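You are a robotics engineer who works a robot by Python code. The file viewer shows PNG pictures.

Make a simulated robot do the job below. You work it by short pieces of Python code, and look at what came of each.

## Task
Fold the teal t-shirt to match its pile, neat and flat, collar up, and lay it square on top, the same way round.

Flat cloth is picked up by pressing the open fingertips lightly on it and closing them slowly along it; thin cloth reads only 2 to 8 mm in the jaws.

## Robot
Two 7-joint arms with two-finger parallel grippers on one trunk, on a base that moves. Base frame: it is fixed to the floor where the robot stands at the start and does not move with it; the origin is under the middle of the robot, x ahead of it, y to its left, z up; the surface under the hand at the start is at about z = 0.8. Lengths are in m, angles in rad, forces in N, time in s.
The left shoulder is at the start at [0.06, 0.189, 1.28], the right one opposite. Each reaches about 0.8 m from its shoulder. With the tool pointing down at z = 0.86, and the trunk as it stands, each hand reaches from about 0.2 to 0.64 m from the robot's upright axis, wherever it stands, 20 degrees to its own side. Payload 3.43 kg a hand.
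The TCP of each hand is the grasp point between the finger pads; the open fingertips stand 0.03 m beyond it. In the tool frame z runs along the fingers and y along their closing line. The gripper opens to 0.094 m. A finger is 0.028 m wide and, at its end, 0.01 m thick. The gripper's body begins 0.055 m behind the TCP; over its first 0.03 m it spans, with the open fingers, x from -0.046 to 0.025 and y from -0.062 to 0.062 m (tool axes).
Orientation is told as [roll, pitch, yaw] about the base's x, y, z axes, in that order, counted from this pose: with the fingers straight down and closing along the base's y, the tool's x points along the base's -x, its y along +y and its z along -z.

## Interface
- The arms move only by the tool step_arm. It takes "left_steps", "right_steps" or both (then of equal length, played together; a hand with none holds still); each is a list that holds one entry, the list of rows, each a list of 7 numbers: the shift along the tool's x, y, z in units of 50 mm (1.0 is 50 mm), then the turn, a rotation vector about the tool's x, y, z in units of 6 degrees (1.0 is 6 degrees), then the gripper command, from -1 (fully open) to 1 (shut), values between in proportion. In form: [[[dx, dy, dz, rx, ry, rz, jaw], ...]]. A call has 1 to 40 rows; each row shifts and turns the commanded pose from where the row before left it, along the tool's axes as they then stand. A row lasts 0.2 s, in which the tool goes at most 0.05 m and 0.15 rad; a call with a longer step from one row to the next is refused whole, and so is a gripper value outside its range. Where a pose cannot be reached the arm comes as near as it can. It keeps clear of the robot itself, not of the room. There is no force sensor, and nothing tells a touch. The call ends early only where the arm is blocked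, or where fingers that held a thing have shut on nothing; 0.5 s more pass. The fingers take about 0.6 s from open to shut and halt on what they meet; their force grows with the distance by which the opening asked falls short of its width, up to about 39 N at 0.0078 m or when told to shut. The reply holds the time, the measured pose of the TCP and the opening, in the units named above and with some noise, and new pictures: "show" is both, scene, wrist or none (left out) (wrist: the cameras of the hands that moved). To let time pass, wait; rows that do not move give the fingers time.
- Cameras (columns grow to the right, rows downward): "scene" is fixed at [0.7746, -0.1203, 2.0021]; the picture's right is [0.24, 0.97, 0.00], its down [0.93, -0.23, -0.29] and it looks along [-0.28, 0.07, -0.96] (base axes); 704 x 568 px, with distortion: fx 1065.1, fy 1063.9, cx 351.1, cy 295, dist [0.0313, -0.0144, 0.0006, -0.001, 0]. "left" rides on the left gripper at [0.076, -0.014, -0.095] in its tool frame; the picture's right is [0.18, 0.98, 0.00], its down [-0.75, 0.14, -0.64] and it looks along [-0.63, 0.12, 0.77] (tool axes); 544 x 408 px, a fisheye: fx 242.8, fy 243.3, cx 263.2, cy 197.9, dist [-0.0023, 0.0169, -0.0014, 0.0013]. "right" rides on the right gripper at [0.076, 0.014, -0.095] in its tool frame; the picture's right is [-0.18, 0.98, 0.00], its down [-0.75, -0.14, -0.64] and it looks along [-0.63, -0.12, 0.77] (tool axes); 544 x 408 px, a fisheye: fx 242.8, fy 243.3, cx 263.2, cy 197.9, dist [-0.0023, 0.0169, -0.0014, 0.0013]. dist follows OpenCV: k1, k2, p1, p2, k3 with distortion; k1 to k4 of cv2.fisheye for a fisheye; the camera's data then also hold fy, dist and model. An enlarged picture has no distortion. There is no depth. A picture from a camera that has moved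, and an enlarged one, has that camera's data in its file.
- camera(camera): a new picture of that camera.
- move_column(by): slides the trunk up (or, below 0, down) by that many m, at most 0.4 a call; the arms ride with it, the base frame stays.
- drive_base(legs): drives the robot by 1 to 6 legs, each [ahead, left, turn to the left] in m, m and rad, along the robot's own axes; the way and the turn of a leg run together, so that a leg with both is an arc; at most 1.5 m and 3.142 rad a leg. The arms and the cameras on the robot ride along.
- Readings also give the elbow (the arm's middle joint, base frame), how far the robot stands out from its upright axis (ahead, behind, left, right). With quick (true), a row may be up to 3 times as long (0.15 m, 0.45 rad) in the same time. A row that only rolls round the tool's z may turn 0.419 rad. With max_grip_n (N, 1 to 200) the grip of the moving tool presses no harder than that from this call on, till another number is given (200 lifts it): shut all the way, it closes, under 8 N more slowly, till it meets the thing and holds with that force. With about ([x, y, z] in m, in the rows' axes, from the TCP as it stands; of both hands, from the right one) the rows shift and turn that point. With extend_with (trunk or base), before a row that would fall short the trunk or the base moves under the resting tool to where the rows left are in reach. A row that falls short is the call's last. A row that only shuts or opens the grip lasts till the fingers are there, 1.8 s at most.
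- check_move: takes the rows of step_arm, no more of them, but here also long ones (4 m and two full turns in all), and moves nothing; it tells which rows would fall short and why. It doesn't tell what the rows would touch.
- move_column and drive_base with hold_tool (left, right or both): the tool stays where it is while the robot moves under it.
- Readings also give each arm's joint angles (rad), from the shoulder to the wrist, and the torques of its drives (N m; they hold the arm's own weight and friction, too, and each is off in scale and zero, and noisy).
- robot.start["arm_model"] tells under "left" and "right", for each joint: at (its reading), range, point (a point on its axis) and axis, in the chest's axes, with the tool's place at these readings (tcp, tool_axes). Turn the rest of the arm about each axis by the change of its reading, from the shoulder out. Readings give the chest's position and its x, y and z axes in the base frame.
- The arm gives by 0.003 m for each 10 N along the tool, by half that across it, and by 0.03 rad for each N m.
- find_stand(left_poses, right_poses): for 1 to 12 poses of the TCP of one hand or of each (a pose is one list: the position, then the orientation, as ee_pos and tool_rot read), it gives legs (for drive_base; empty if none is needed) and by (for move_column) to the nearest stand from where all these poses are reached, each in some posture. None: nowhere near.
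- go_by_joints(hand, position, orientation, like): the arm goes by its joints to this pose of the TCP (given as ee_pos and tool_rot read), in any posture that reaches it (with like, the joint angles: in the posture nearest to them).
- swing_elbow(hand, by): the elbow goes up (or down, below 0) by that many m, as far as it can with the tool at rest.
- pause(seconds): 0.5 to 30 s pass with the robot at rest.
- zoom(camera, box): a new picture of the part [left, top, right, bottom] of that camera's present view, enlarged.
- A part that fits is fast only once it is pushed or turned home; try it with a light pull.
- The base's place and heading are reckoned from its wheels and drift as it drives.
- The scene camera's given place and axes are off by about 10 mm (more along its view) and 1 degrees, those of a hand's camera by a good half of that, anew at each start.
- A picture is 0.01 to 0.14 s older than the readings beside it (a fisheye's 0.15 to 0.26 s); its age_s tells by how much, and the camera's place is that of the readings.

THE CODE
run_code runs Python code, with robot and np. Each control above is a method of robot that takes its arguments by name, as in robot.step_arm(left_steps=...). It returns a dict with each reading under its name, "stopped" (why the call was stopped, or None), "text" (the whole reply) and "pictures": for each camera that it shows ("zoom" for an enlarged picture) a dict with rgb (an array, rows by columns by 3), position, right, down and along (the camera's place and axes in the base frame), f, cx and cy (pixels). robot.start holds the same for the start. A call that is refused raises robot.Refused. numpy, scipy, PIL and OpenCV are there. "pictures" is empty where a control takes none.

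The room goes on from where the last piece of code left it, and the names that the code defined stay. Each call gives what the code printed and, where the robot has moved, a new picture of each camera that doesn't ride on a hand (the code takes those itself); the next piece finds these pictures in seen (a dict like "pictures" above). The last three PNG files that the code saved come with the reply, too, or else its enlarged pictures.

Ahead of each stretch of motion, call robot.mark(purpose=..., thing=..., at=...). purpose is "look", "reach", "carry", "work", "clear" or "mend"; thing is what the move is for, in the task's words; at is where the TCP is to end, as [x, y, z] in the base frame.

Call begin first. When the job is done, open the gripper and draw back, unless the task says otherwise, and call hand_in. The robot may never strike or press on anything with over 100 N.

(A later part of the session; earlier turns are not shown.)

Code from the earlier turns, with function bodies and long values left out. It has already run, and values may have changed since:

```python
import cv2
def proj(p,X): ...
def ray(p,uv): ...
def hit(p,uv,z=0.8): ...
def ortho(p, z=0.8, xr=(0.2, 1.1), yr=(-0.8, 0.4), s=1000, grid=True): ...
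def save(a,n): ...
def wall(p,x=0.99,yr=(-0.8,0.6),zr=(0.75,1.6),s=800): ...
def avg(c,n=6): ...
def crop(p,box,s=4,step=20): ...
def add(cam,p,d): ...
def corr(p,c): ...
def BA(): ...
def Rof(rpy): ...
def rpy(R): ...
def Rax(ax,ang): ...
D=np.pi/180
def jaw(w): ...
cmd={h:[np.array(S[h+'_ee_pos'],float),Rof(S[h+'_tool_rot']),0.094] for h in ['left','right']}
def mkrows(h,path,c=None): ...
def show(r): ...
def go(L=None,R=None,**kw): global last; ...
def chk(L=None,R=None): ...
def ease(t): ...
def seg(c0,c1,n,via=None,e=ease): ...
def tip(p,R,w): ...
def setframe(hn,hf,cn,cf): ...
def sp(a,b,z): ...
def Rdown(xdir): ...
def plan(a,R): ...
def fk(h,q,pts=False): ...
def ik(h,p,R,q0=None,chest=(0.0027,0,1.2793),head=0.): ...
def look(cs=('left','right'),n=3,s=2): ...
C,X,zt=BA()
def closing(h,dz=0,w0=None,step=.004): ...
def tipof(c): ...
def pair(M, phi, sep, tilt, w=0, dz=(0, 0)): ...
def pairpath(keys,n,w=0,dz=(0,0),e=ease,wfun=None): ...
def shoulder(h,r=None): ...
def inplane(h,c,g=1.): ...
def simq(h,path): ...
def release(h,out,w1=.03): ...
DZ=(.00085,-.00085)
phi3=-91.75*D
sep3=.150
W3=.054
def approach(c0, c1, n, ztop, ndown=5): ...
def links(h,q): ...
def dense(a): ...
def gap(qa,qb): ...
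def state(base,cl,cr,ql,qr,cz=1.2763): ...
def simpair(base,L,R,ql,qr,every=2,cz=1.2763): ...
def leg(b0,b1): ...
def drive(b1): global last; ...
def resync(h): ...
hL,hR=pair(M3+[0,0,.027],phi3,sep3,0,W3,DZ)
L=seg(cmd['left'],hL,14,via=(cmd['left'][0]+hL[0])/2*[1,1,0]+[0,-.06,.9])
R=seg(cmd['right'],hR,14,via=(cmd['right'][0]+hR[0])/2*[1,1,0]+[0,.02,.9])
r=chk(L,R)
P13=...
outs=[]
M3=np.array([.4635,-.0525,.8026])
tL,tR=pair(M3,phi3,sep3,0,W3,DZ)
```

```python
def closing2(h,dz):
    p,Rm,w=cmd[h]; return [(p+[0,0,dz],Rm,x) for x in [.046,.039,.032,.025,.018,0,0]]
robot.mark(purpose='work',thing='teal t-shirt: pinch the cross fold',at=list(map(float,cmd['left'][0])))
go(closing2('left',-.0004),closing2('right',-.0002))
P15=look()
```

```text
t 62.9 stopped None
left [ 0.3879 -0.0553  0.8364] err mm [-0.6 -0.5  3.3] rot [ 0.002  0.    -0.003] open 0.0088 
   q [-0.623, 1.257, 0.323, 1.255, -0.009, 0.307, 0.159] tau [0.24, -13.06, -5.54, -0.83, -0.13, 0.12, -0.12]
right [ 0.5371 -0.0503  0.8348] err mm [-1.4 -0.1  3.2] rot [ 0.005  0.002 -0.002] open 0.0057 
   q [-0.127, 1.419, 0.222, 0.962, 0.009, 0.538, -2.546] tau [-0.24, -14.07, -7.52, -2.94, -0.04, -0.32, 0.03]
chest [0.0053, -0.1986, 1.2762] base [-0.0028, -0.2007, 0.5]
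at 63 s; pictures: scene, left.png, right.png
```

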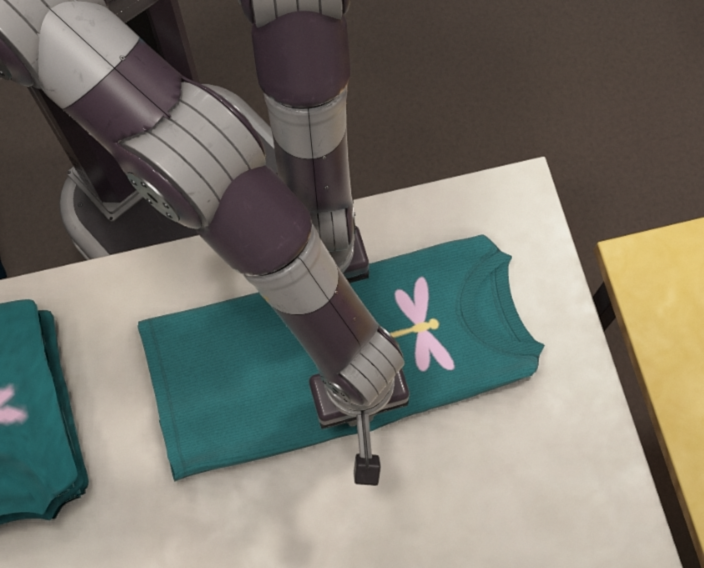

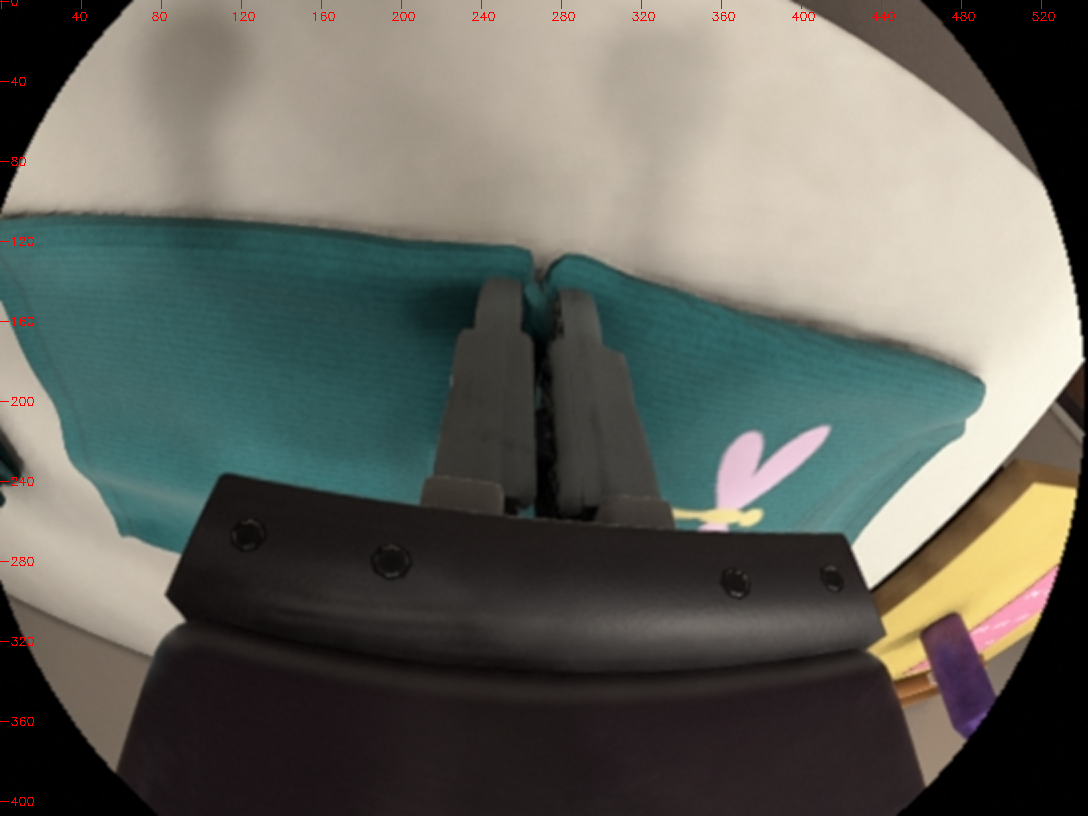

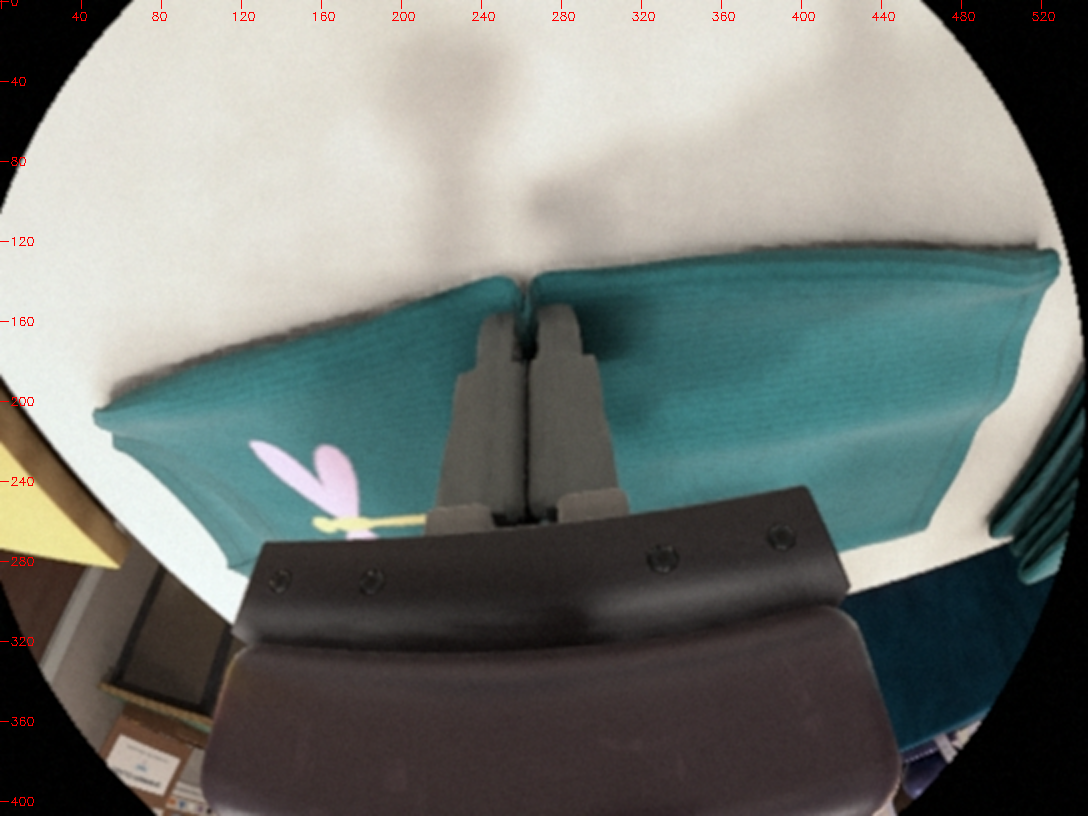

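```python
s6=sep3+.002
kl=[[*M3,phi3,sep3,0],[M3[0],M3[1],.92,phi3,s6,0],[M3[0]-.003,M3[1]-.002,1.045,phi3,s6,0],[.458,-.056,1.10,phi3+.35,s6,0],[.456,-.058,1.116,-.65,s6,0]]
L,R=pairpath(kl,28,dz=DZ)
print(np.array([[tipof(a_)[2],rpy(a_[1])[2]] for a_ in L]).round(2).T)
simpair(last['robot x, y, heading'],L,R,np.array(last['left_joint angles']),np.array(last['right_joint angles']),4)
r=chk(L,R)
if 'every row' in r['text']:
    robot.mark(purpose='work',thing='teal t-shirt: lift by the middle to fold it in half',at=list(map(float,L[-1][0])))
    go(L,R); P16=look(); print(gap(last['left_joint angles'],last['right_joint angles']))
```

```text
[[ 0.8   0.81  0.82  0.83  0.84  0.85  0.87  0.88  0.9   0.92  0.94  0.97  0.99  1.01  1.03  1.05  1.07  1.08  1.09  1.1   1.1   1.11  1.11  1.11
   1.12  1.12  1.12  1.12]
 [ 0.03  0.03  0.03  0.03  0.03  0.03  0.03  0.03  0.03  0.03  0.03  0.03  0.03  0.03  0.03  0.03 -0.01 -0.1  -0.19 -0.29 -0.39 -0.5  -0.61 -0.71
  -0.8  -0.86 -0.91 -0.92]]
3 gap 0.126 [-0.61  1.21  0.32  1.29  0.    0.33  0.14] 0.000 [-0.13  1.39  0.21  0.97  0.    0.57 -2.54] 0.000
7 gap 0.130 [-0.61  1.03  0.32  1.42  0.    0.37  0.14] 0.000 [-0.13  1.2   0.23  1.12  0.    0.59 -2.54] 0.000
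11 gap 0.129 [-0.61  0.81  0.29  1.56  0.    0.48  0.14] 0.000 [-0.13  0.99  0.22  1.26  0.    0.68 -2.54] 0.000
15 gap 0.121 [-0.62  0.63  0.23  1.64  0.    0.64  0.14] 0.000 [-0.13  0.81  0.18  1.34  0.    0.81 -2.54] 0.000
19 gap 0.133 [-0.56  0.55  0.19  1.66  0.    0.75 -0.23] 0.000 [-0.09  0.67  0.17  1.44  0.    0.86 -2.25] 0.000
23 gap 0.148 [-0.5   0.56  0.15  1.6   0.    0.82 -0.71] 0.000 [-0.06  0.55  0.2   1.57  0.    0.83 -1.87] 0.000
27 gap 0.152 [-0.48  0.6   0.14  1.55  0.    0.86 -0.94] 0.000 [-0.05  0.49  0.22  1.64  0.    0.79 -1.67] 0.000
every row is in reach
t 69.0 stopped None
left [0.409  0.0028 1.1478] err mm [-1.   0.3  0.9] rot [-0.002  0.003  0.005] open 0.0083 
   q [-0.487, 0.557, 0.175, 1.559, 0.002, 0.852, -0.934] tau [-0.32, -15.16, -7.86, -4.5, -0.2, -0.03, -0.06]
right [ 0.5007 -0.1189  1.146 ] err mm [-1.3 -0.4  0.8] rot [ 0.     0.003 -0.003] open 0.0055 
   q [-0.049, 0.442, 0.26, 1.655, 0.0, 0.785, -1.669] tau [0.33, -11.44, -9.37, -4.61, 0.11, -0.08, 0.1]
chest [0.006, -0.1983, 1.2761] base [-0.0028, -0.2007, 0.5]
(np.float64(0.15187774783897892), array([ 0.4541, -0.2163,  1.3547]), array([ 0.4637, -0.3675,  1.3647]))
at 69 s; pictures: scene, left.png, right.png
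```

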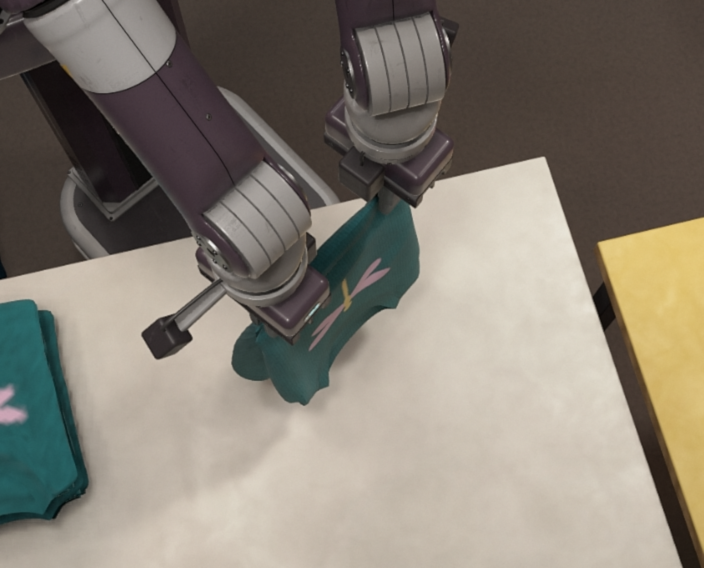

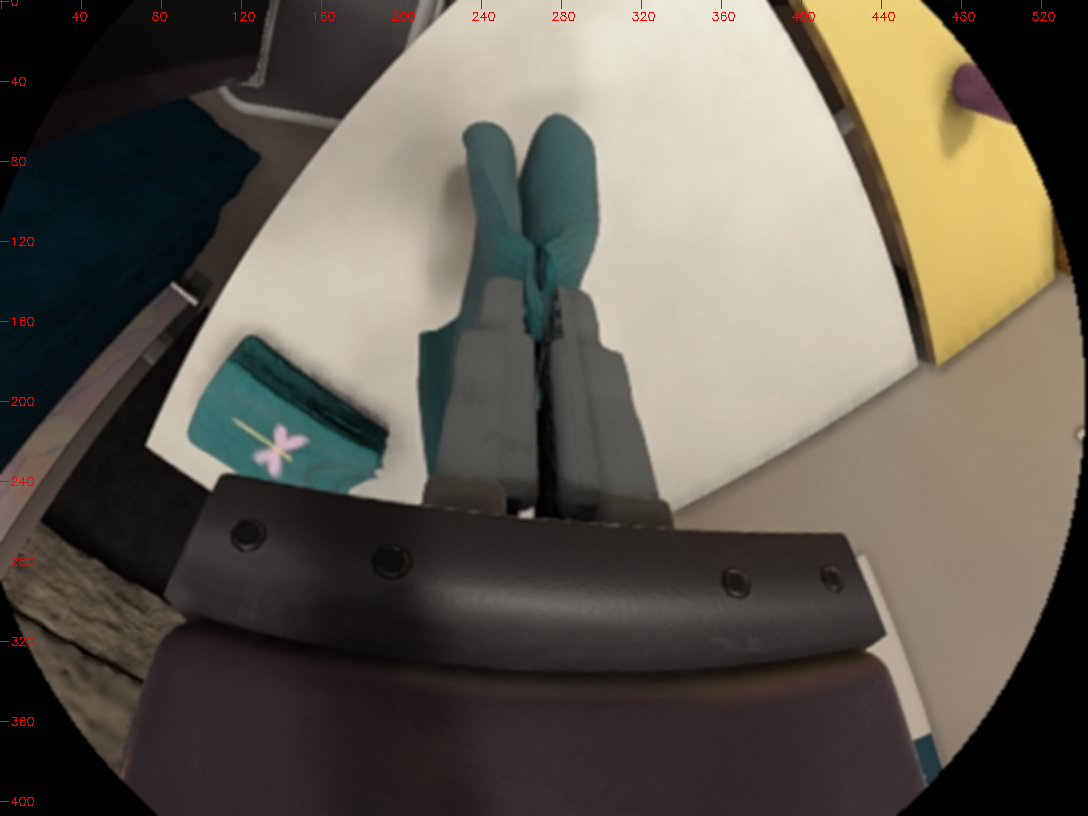

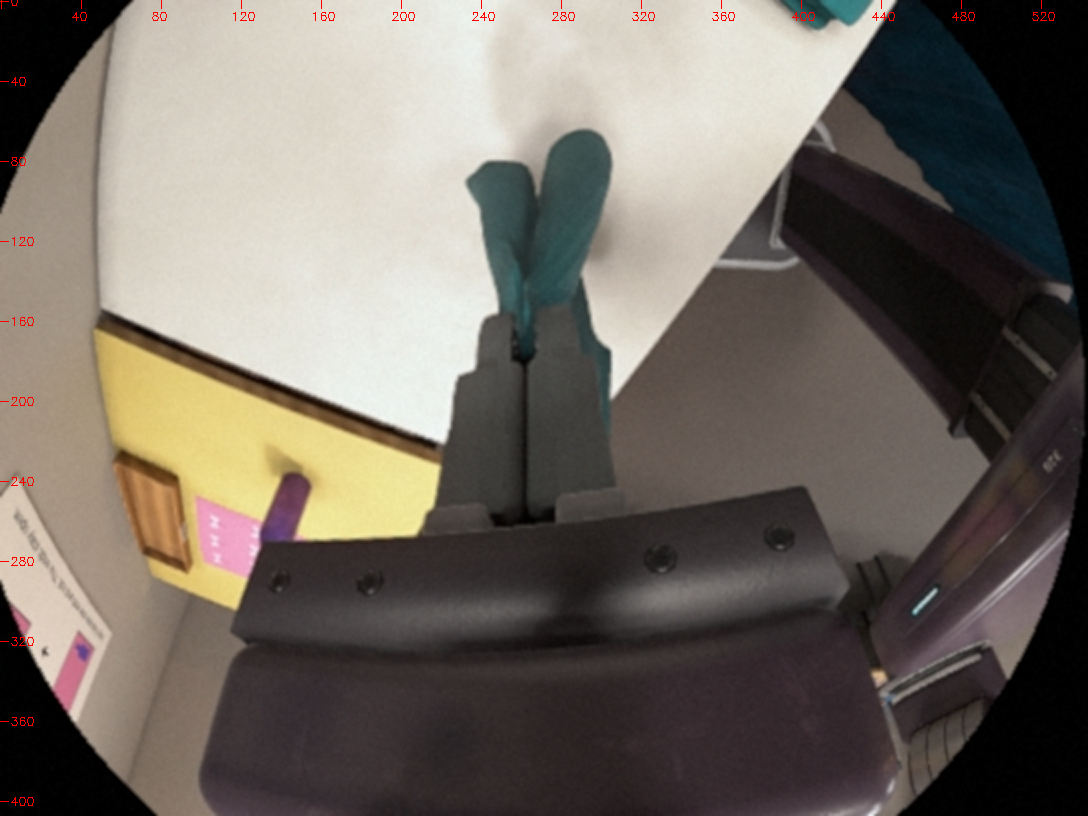

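```python
bB=(0,-.32,-.15)
robot.mark(purpose='carry',thing='teal t-shirt to its pile',at=[.455,-.407,1.147])
drive(bB)
P17=look(); print(gap(last['left_joint angles'],last['right_joint angles']))
```

```text
t 71.7 stopped None
left [ 0.4498 -0.406   1.1474] err mm [-5.8  4.3  0.5] rot [-0.004 -0.002 -0.005] open 0.008 
   q [-0.487, 0.552, 0.178, 1.566, 0.0, 0.841, -0.939] tau [-0.61, -14.2, -8.72, -4.9, -0.19, 0.06, -0.04]
right [ 0.4481 -0.5588  1.146 ] err mm [-6.1  3.5  0.8] rot [ 0.     0.002 -0.004] open 0.0055 
   q [-0.049, 0.442, 0.26, 1.653, 0.0, 0.787, -1.669] tau [0.39, -11.87, -8.98, -4.29, 0.06, -0.26, 0.05]
chest [0.0086, -0.3172, 1.2761] base [0.0048, -0.3182, -0.159]
(np.float64(0.15250951573722918), array([ 0.4565, -0.3349,  1.1493]), array([ 0.4788, -0.4858,  1.1483]))
at 73 s; pictures: scene, left.png, right.png
```

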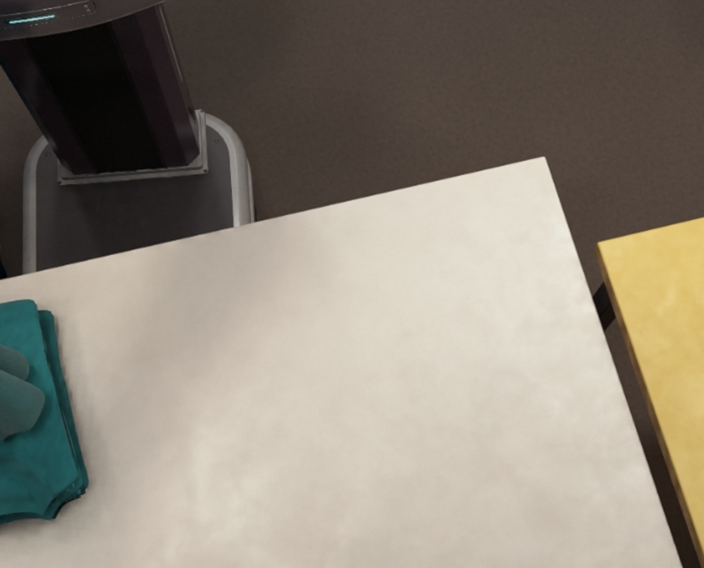

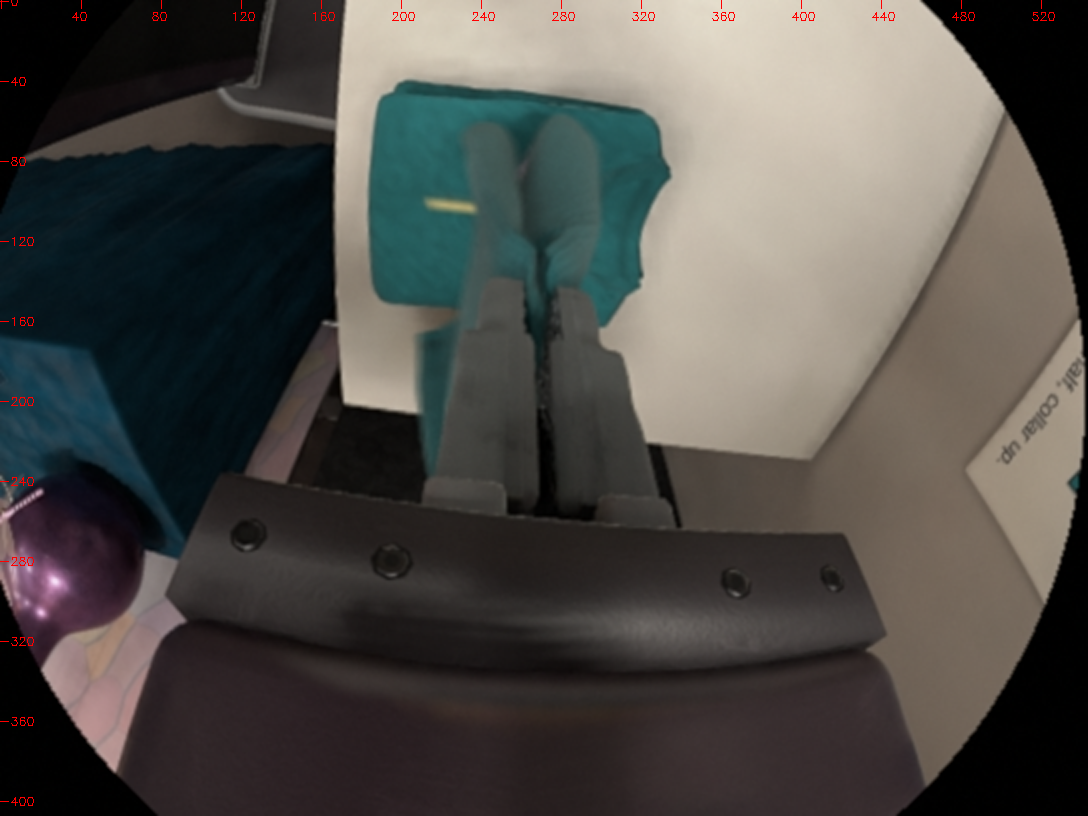

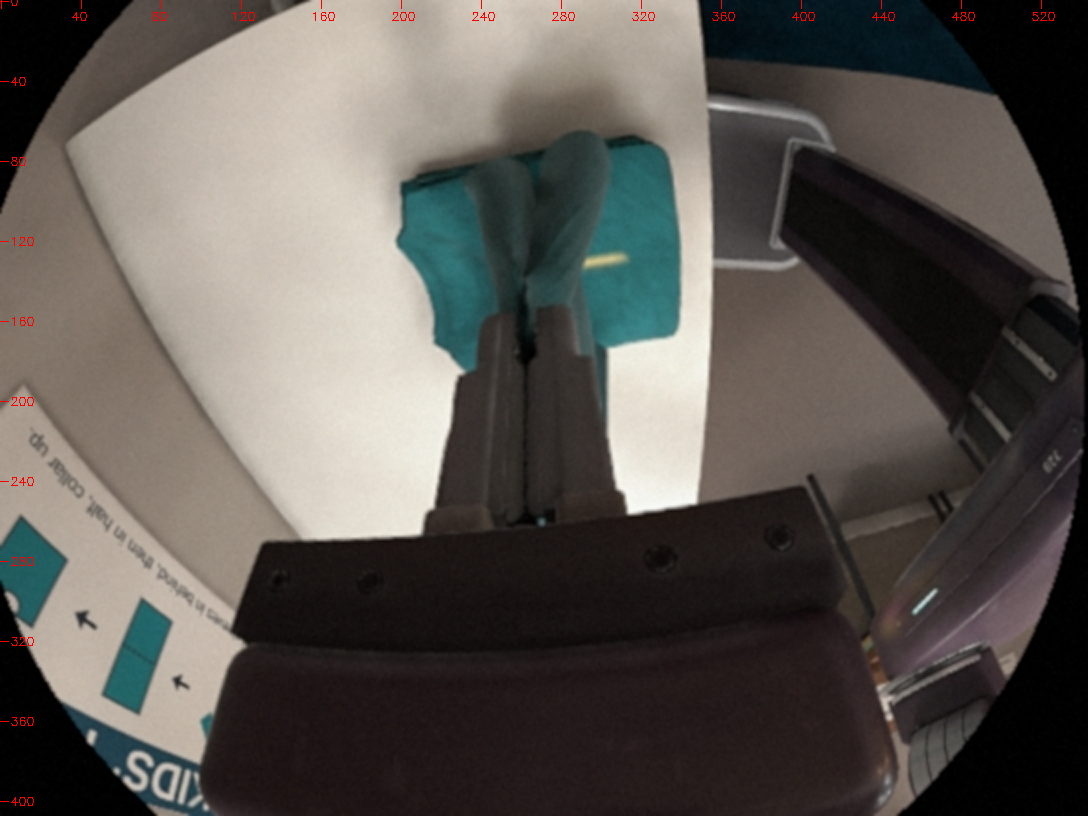

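```python
r=robot.camera(camera='left'); print(r['text'][:900]); print(P17['left']['position'],r['pictures']['left']['position'])
P17={c:avg(c,5) for c in ['left','right']}
outs=[ortho(corr(P17[h],C[h]),z=.855,xr=(.26,.64),yr=(-.62,-.32),s=2000)[:760,:600] for h in ['left','right']]
save(np.hstack(outs),'a.png')
save(crop(P17['left'],[160,20,360,200],5),'b.png'); save(crop(P17['right'],[180,40,360,210],5),'c.png')
```

```text
taken
[ 0.4367 -0.3305  1.2419] [ 0.4366 -0.3303  1.242 ]
at 73 s; pictures: a.png, b.png, c.png
```

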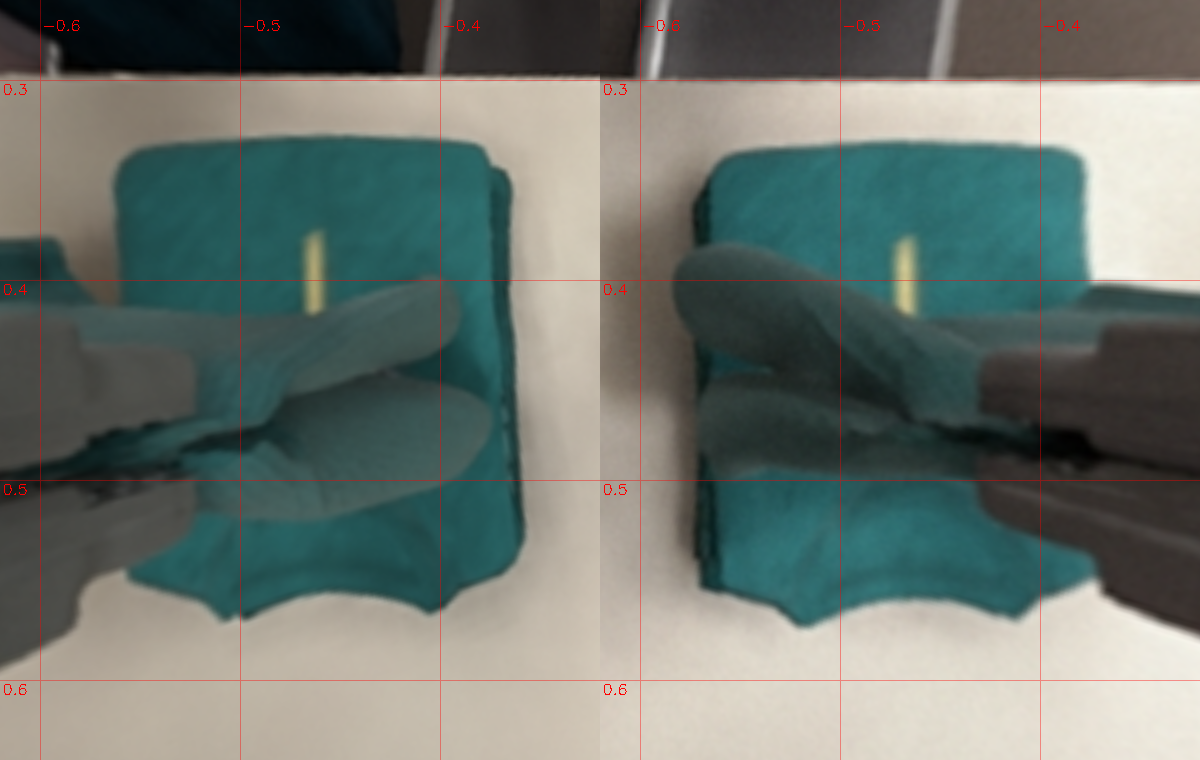

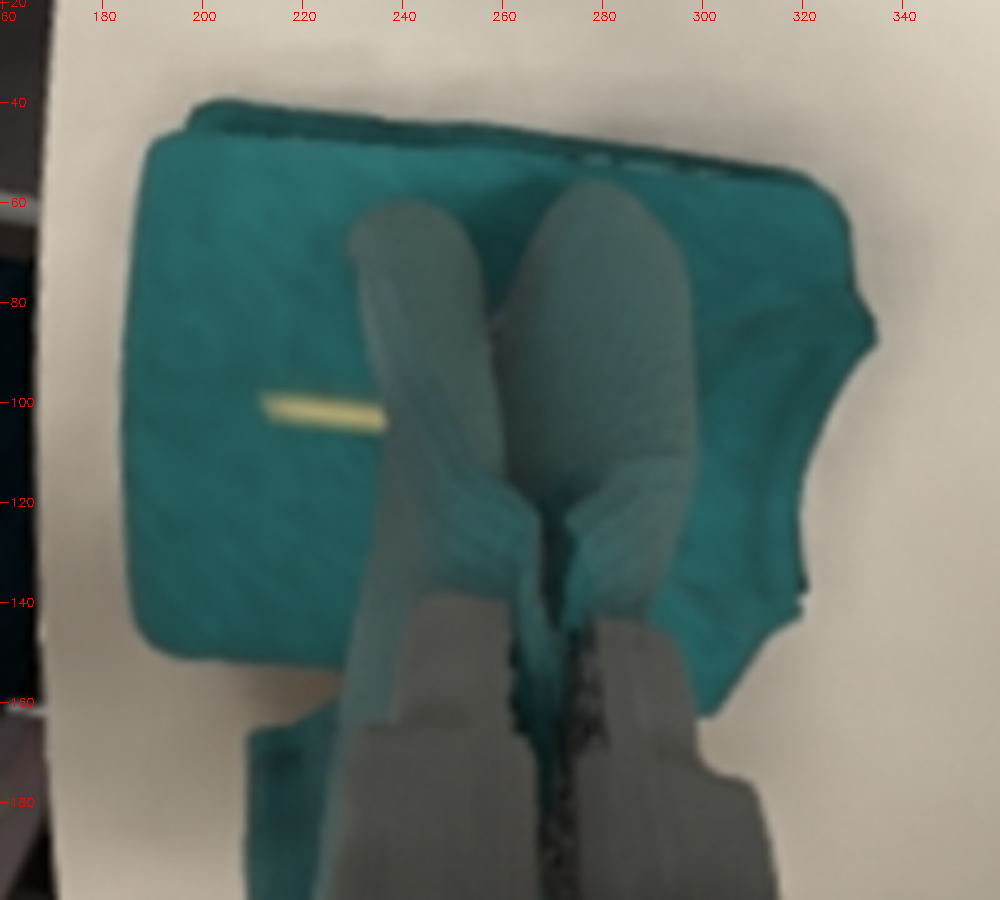

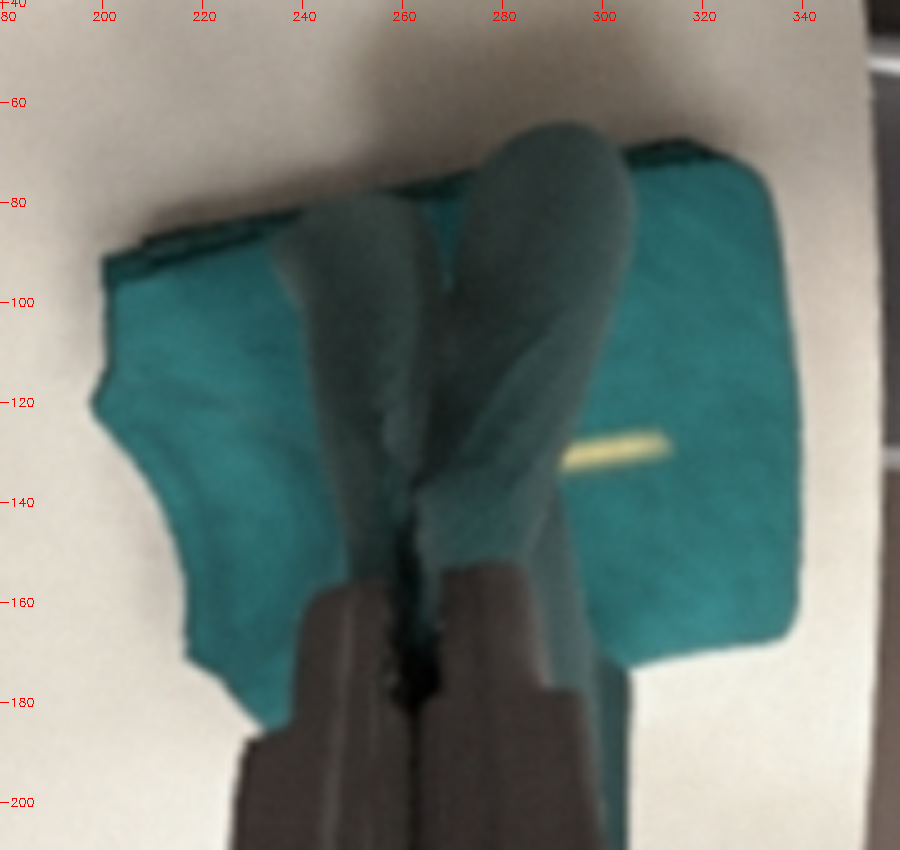

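```python
resync('left');resync('right')
tl,tr=tipof(cmd['left']),tipof(cmd['right']); M=(tl+tr)/2; d=tl-tr; ph=np.arctan2(d[0],d[1]); s6=np.hypot(d[0],d[1]); print(M,ph/D,s6,d[2],rpy(cmd['left'][1])/D,rpy(cmd['right'][1])/D)
phP=-1.2*D
def yP(x): return -.466+(x-.329)*np.tan(1.2*D)
k1=[[*M,ph,s6,0],[.53,-.468,1.116,phP*.5,s6,-8*D],[.60,yP(.6),1.108,phP,s6,-15*D],[.628,yP(.628),1.088,phP,s6,-18*D]]
L1,R1=pairpath(k1,14,dz=DZ)
k2=[k1[-1]]+[[x,yP(x),z,phP,s6,t*D] for x,z,t in [(.61,1.066,-19),(.55,1.043,-23),(.49,1.004,-27),(.43,.954,-31),(.385,.908,-34),(.36,.884,-35),(.348,.877,-35)]]
L2,R2=pairpath(k2,26,dz=DZ)
g=np.interp(np.arange(1,27),[0,4,14,22],[0,1,1,0]); R2=[inplane('right',c,x) for c,x in zip(R2,g)]
simpair(last['robot x, y, heading'],L1+L2,R1+R2,np.array(last['left_joint angles']),np.array(last['right_joint angles']),2)
r=chk(L1+L2,R1+R2)
if 'every row' in r['text']:
    robot.mark(purpose='carry',thing='teal t-shirt over the collar end of its pile',at=list(map(float,L1[-1][0])))
    go(L1,R1); P18=look()
```

```text
[ 0.4501 -0.4827  1.1156] 0.6823172923252053 0.15268921953064019 0.0014002399991999148 [  0.1146  -0.2292 -90.8138] [ 0.1146  0.     89.2668]
1 gap 0.152 [-0.47  0.57  0.17  1.54 -0.01  0.84 -0.94] 0.000 [-0.06  0.47  0.25  1.62  0.    0.78 -1.67] 0.000
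3 gap 0.152 [-0.44  0.6   0.16  1.5  -0.05  0.82 -0.94] 0.000 [-0.07  0.52  0.24  1.55  0.01  0.77 -1.66] 0.000
5 gap 0.153 [-0.41  0.65  0.15  1.43 -0.09  0.81 -0.93] 0.000 [-0.09  0.59  0.21  1.46  0.01  0.76 -1.66] 0.000
7 gap 0.153 [-0.38  0.72  0.13  1.35 -0.14  0.79 -0.93] 0.000 [-0.1   0.68  0.18  1.34  0.02  0.74 -1.66] 0.000
9 gap 0.153 [-0.35  0.79  0.11  1.26 -0.19  0.76 -0.92] 0.000 [-0.11  0.78  0.15  1.23  0.03  0.72 -1.66] 0.000
11 gap 0.153 [-0.34  0.86  0.1   1.2  -0.22  0.73 -0.91] 0.000 [-0.11  0.85  0.14  1.16  0.03  0.69 -1.66] 0.000
13 gap 0.153 [-0.33  0.89  0.1   1.17 -0.23  0.71 -0.9 ] 0.000 [-0.11  0.88  0.14  1.13  0.03  0.67 -1.66] 0.000
15 gap 0.151 [-0.34  0.88  0.12  1.19 -0.24  0.69 -0.89] 0.000 [-0.12  0.87  0.15  1.16  0.02  0.64 -1.64] 0.000
17 gap 0.148 [-0.35  0.85  0.16  1.25 -0.28  0.62 -0.83] 0.000 [-0.12  0.84  0.2   1.22 -0.    0.56 -1.63] 0.000
19 gap 0.148 [-0.38  0.79  0.22  1.35 -0.37  0.52 -0.72] 0.000 [-0.12  0.76  0.26  1.34 -0.    0.43 -1.63] 0.000
21 gap 0.147 [-0.42  0.68  0.33  1.46 -0.56  0.41 -0.48] 0.000 [-0.11  0.65  0.34  1.5  -0.    0.26 -1.63] 0.000
23 gap 0.146 [-0.48  0.55  0.54  1.48 -0.85  0.34 -0.14] 0.000 [-0.11  0.57  0.43  1.64 -0.01  0.07 -1.62] 0.000
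25 gap 0.145 [-0.54  0.4   0.85  1.39 -1.13  0.33  0.2 ] 0.000 [-0.11  0.54  0.52  1.76  0.01 -0.13 -1.64] 0.000
27 gap 0.143 [-0.62  0.28  1.14  1.27 -1.33  0.36  0.47] 0.000 [-0.1   0.52  0.61  1.84  0.   -0.33 -1.64] 0.000
29 gap 0.145 [-0.7   0.21  1.37  1.16 -1.47  0.4   0.69] 0.000 [-0.08  0.55  0.71  1.88 -0.03 -0.53 -1.63] 0.000
31 gap 0.147 [-0.78  0.2   1.53  1.05 -1.56  0.45  0.86] 0.000 [-0.06  0.6   0.8   1.89 -0.06 -0.71 -1.63] 0.000
33 gap 0.149 [-0.85  0.24  1.63  0.96 -1.61  0.5   0.99] 0.000 [-0.04  0.66  0.88  1.87 -0.09 -0.85 -1.63] 0.000
35 gap 0.153 [-0.92  0.32  1.63  0.95 -1.67  0.54  1.13] 0.000 [-0.01  0.72  0.93  1.84 -0.12 -0.95 -1.64] 0.000
37 gap 0.153 [-0.96  0.36  1.63  0.94 -1.68  0.55  1.19] 0.000 [ 0.01  0.76  0.97  1.82 -0.13 -1.01 -1.66] 0.000
39 gap 0.153 [-0.98  0.37  1.63  0.94 -1.68  0.56  1.21] 0.000 [ 0.01  0.77  0.98  1.82 -0.13 -1.03 -1.66] 0.000
every row is in reach
t 75.9 stopped None
left [ 0.6166 -0.3842  1.119 ] err mm [-0.5 -0.6  1.6] rot [0.002 0.001 0.002] open 0.0077 
   q [-0.335, 0.867, 0.117, 1.178, -0.236, 0.717, -0.897] tau [0.0, -18.42, -9.97, -4.54, -0.48, -0.41, -0.08]
right [ 0.6195 -0.5367  1.1164] err mm [-0.8 -0.4  0.7] rot [-0.002  0.003  0.   ] open 0.0055 
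   q [-0.113, 0.86, 0.155, 1.14, 0.03, 0.674, -1.658] tau [0.01, -17.3, -11.0, -5.11, 0.07, -0.7, 0.02]
chest [0.0099, -0.3179, 1.2763] base [0.0048, -0.3182, -0.159]
at 77 s; pictures: scene, left.png, right.png
```

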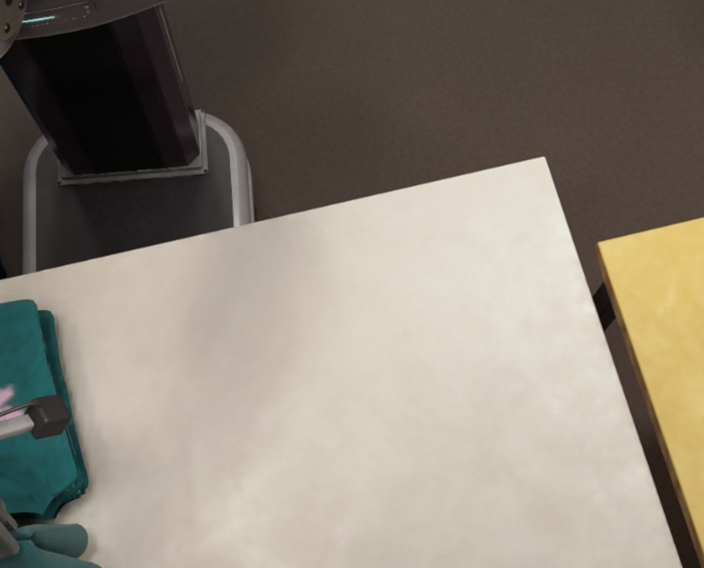

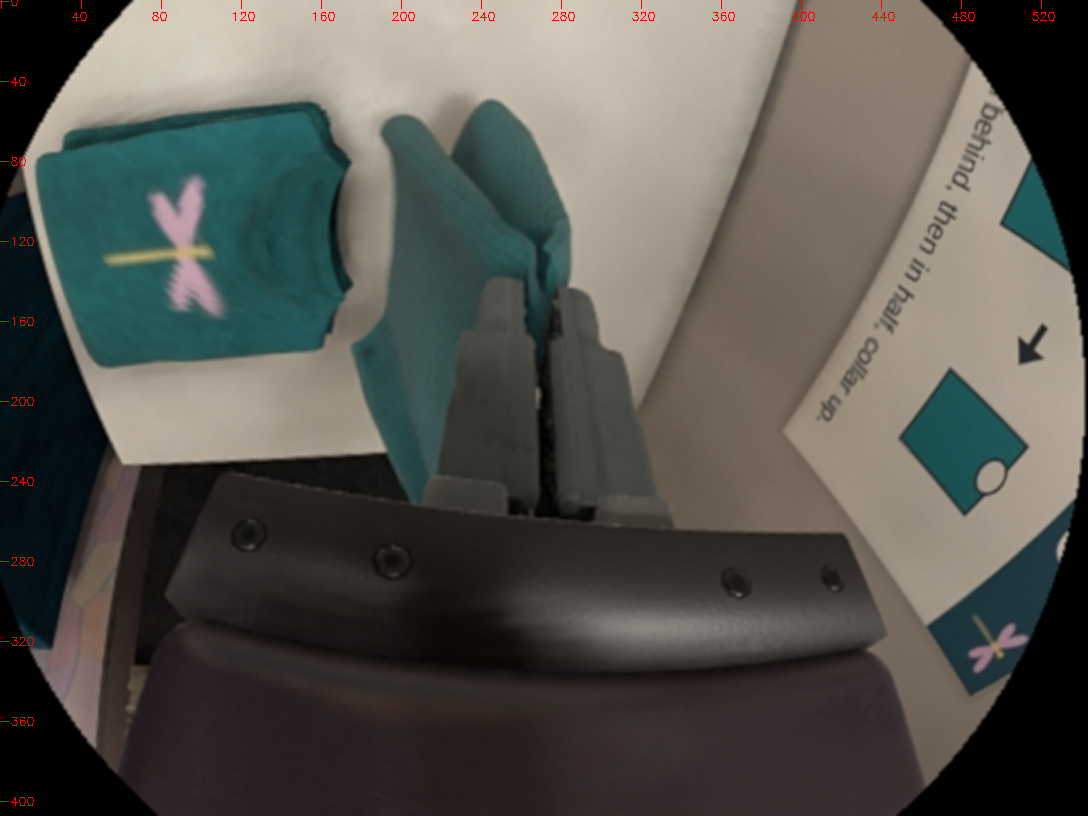

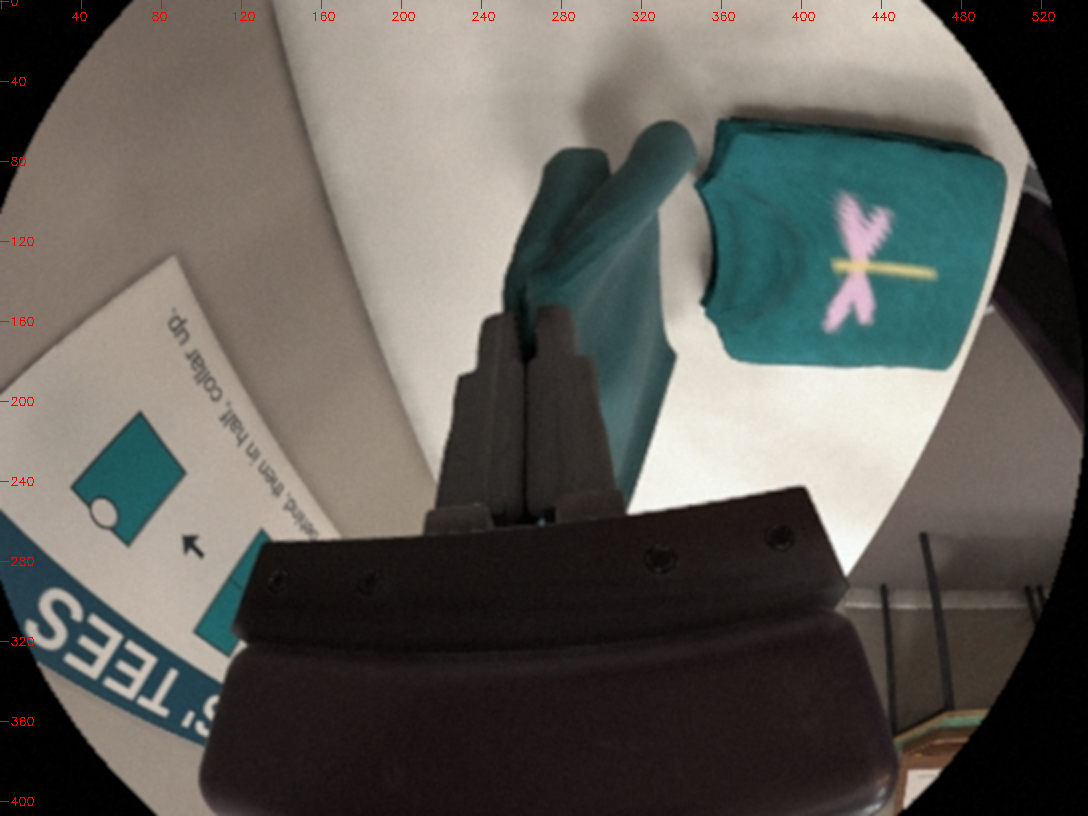

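```python
def tri(*pv):
    Am=np.zeros((3,3)); b=np.zeros(3)
    for p,uv in pv:
        d=ray(p,uv); Pm=np.eye(3)-np.outer(d,d); Am+=Pm; b+=Pm@p['position']
    return np.linalg.solve(Am,b)
ql_,qr_=corr(P18['left'],C['left']),corr(P18['right'],C['right'])
print('hem corner right',tri((ql_,(176,172)),(qr_,(347,76))),'left',tri((ql_,(190.5,64)),(qr_,(338,177))))
print('tail',tri((ql_,(53,130)),(qr_,(467,136.5))),'head',tri((ql_,(106,126)),(qr_,(415,132))),'collar L',tri((ql_,(175,81)),(qr_,(349,150.5))),'collar R',tri((ql_,(176,143)),(qr_,(347,92))))
outs=[ortho(corr(P18[h],C[h]),z=.857,xr=(.28,.70),yr=(-.62,-.32),s=2000)[:840,:600] for h in ['left','right']]
save(np.hstack(outs),'a.png')
```

```text
hem corner right [ 0.5805 -0.5487  0.865 ] left [ 0.5937 -0.3741  0.8599]
tail [ 0.3774 -0.468   0.8505] head [ 0.4715 -0.4665  0.8551] collar L [ 0.5757 -0.408   0.8246] collar R [ 0.581  -0.5149  0.8274]
at 77 s; pictures: a.png
```

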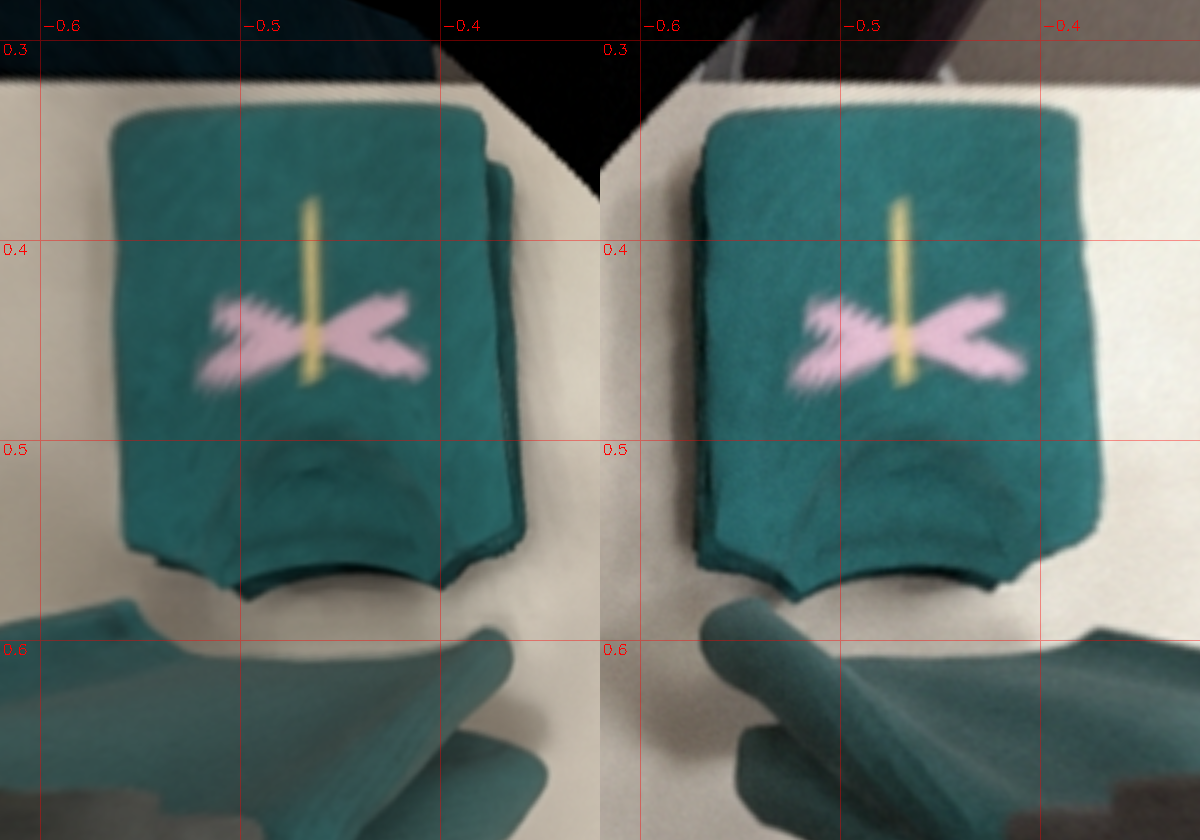

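```python
def yP(x): return -.467+(x-.329)*np.tan(1.2*D)
k2=[k1[-1]]+[[x,yP(x),z,phP,s6,t*D] for x,z,t in [(.622,1.07,-18.5),(.60,1.056,-20),(.55,1.036,-23),(.49,1.0,-27),(.43,.952,-31),(.385,.906,-34),(.362,.884,-35),(.349,.877,-35)]]
L2,R2=pairpath(k2,28,dz=DZ)
g=np.interp(np.arange(1,29),[0,6,15,24],[0,1,1,0]); R2=[inplane('right',c,x) for c,x in zip(R2,g)]
r=chk(L2,R2)
if 'every row' in r['text']:
    robot.mark(purpose='carry',thing='teal t-shirt: lay it square on its pile, collar up',at=list(map(float,L2[-1][0])))
    go(L2,R2); P19=look(); print(gap(last['left_joint angles'],last['right_joint angles']))
```

```text
every row is in reach
t 82.6 stopped None
left [ 0.3294 -0.3907  0.9034] err mm [-0.8 -0.1  1. ] rot [-0.     0.002  0.002] open 0.0077 
   q [-0.983, 0.408, 1.492, 1.087, -1.758, 0.565, 1.307] tau [0.08, -10.97, -5.82, -0.88, -0.08, 0.54, -0.23]
right [ 0.3318 -0.5436  0.902 ] err mm [-1.6 -0.3  1.3] rot [ 0.004  0.002 -0.004] open 0.0055 
   q [0.019, 0.71, 1.021, 1.813, -0.133, -1.007, -1.658] tau [-0.1, -9.01, -4.42, 0.24, 0.21, -0.77, 0.0]
chest [0.0074, -0.3183, 1.2724] base [0.0048, -0.3182, -0.159]
(np.float64(0.1521324410608412), array([ 0.2592, -0.3536,  1.0156]), array([ 0.2856, -0.5034,  1.0144]))
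at 83 s; pictures: scene, left.png, right.png
```

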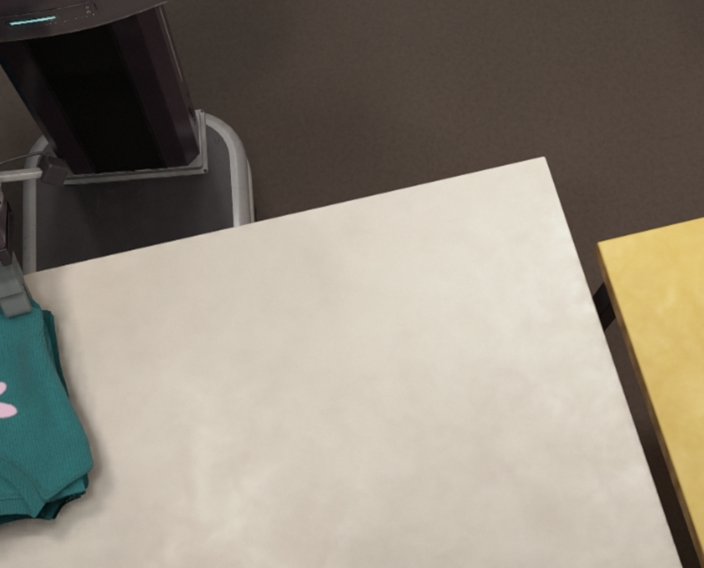

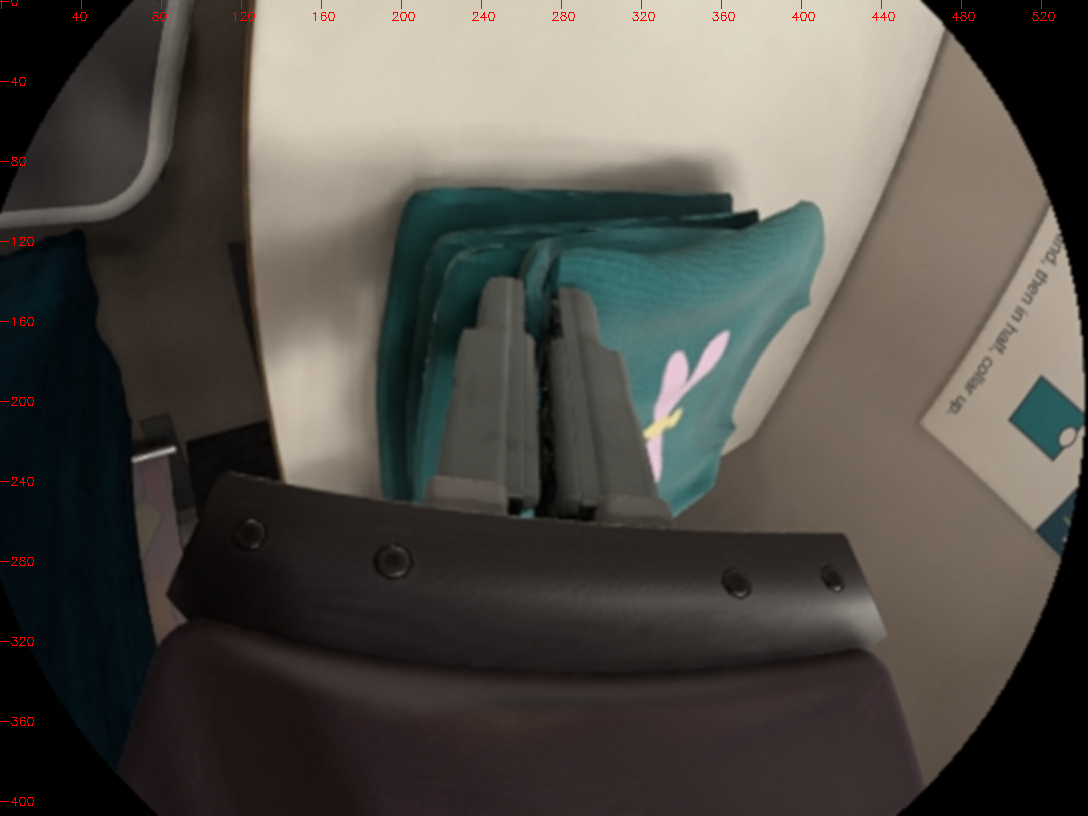

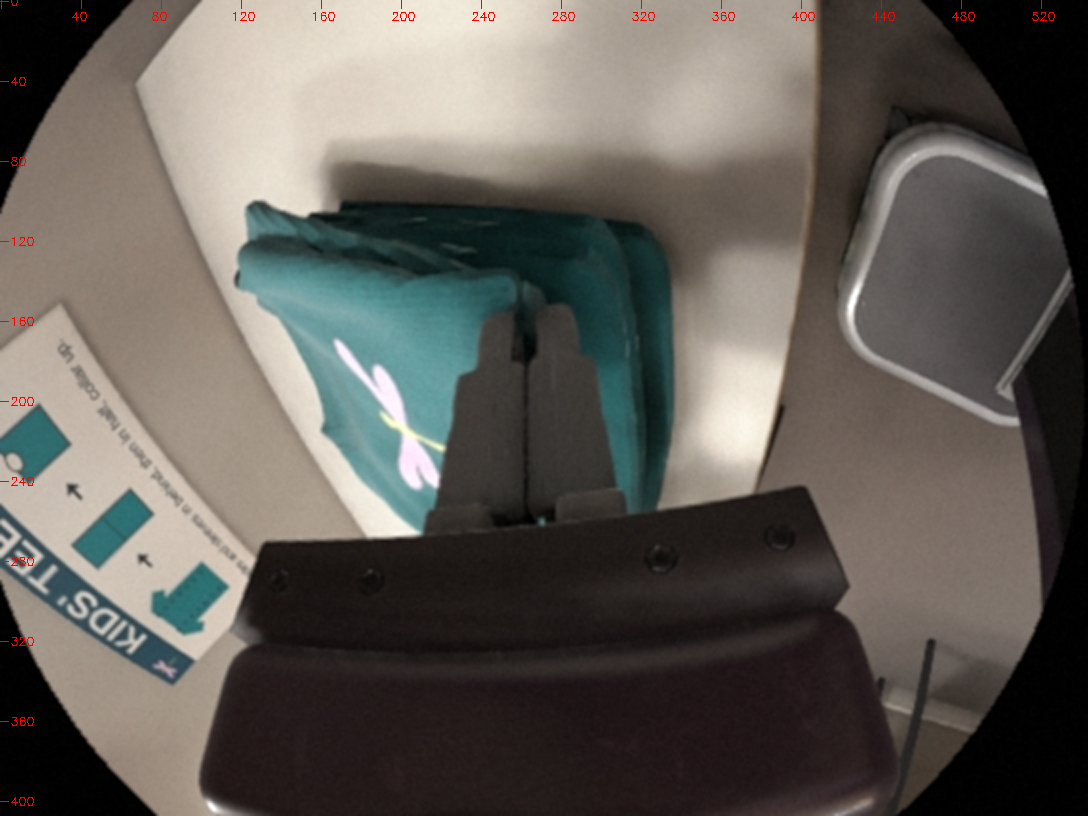

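```python
ql_,qr_=corr(P19['left'],C['left']),corr(P19['right'],C['right']); S19=avg('scene',3); qs=corr(S19,C['scene'])
print('head',tri((ql_,(338,207)),(qr_,(192,208))))
print('collar L',tri((ql_,(404,152)),(qr_,(160,214))),tri((ql_,(404,152)),(qs,(41,513))))
print('collar R',tri((ql_,(366,214)),(qr_,(117,139))))
print('shoulder L',tri((ql_,(405,101)),(qs,(93,466))))
for z in [.865,.875,.885]: print(z,'shoulder R',hit(qr_,(121,122),z),'hem R',hit(qr_,(126,101),z))
r=robot.zoom(camera='scene',box=[0,270,130,540]); save(r['pictures']['zoom']['rgb'],'a.png')
save(crop(P19['left'],[180,70,430,270],4),'b.png'); save(crop(P19['right'],[100,80,350,280],4),'c.png')
```

```text
head [ 0.4653 -0.4664  0.879 ]
collar L [ 0.5789 -0.4086  0.8799] [ 0.5749 -0.4044  0.8814]
collar R [ 0.6049 -0.5393  0.8736]
shoulder L [ 0.5376 -0.3446  0.8673]
0.865 shoulder R [ 0.5951 -0.5601  0.865 ] hem R [ 0.5492 -0.5894  0.865 ]
0.875 shoulder R [ 0.566  -0.5661  0.875 ] hem R [ 0.5242 -0.5928  0.875 ]
0.885 shoulder R [ 0.5369 -0.5721  0.885 ] hem R [ 0.4992 -0.5963  0.885 ]
at 83 s; pictures: a.png, b.png, c.png
```

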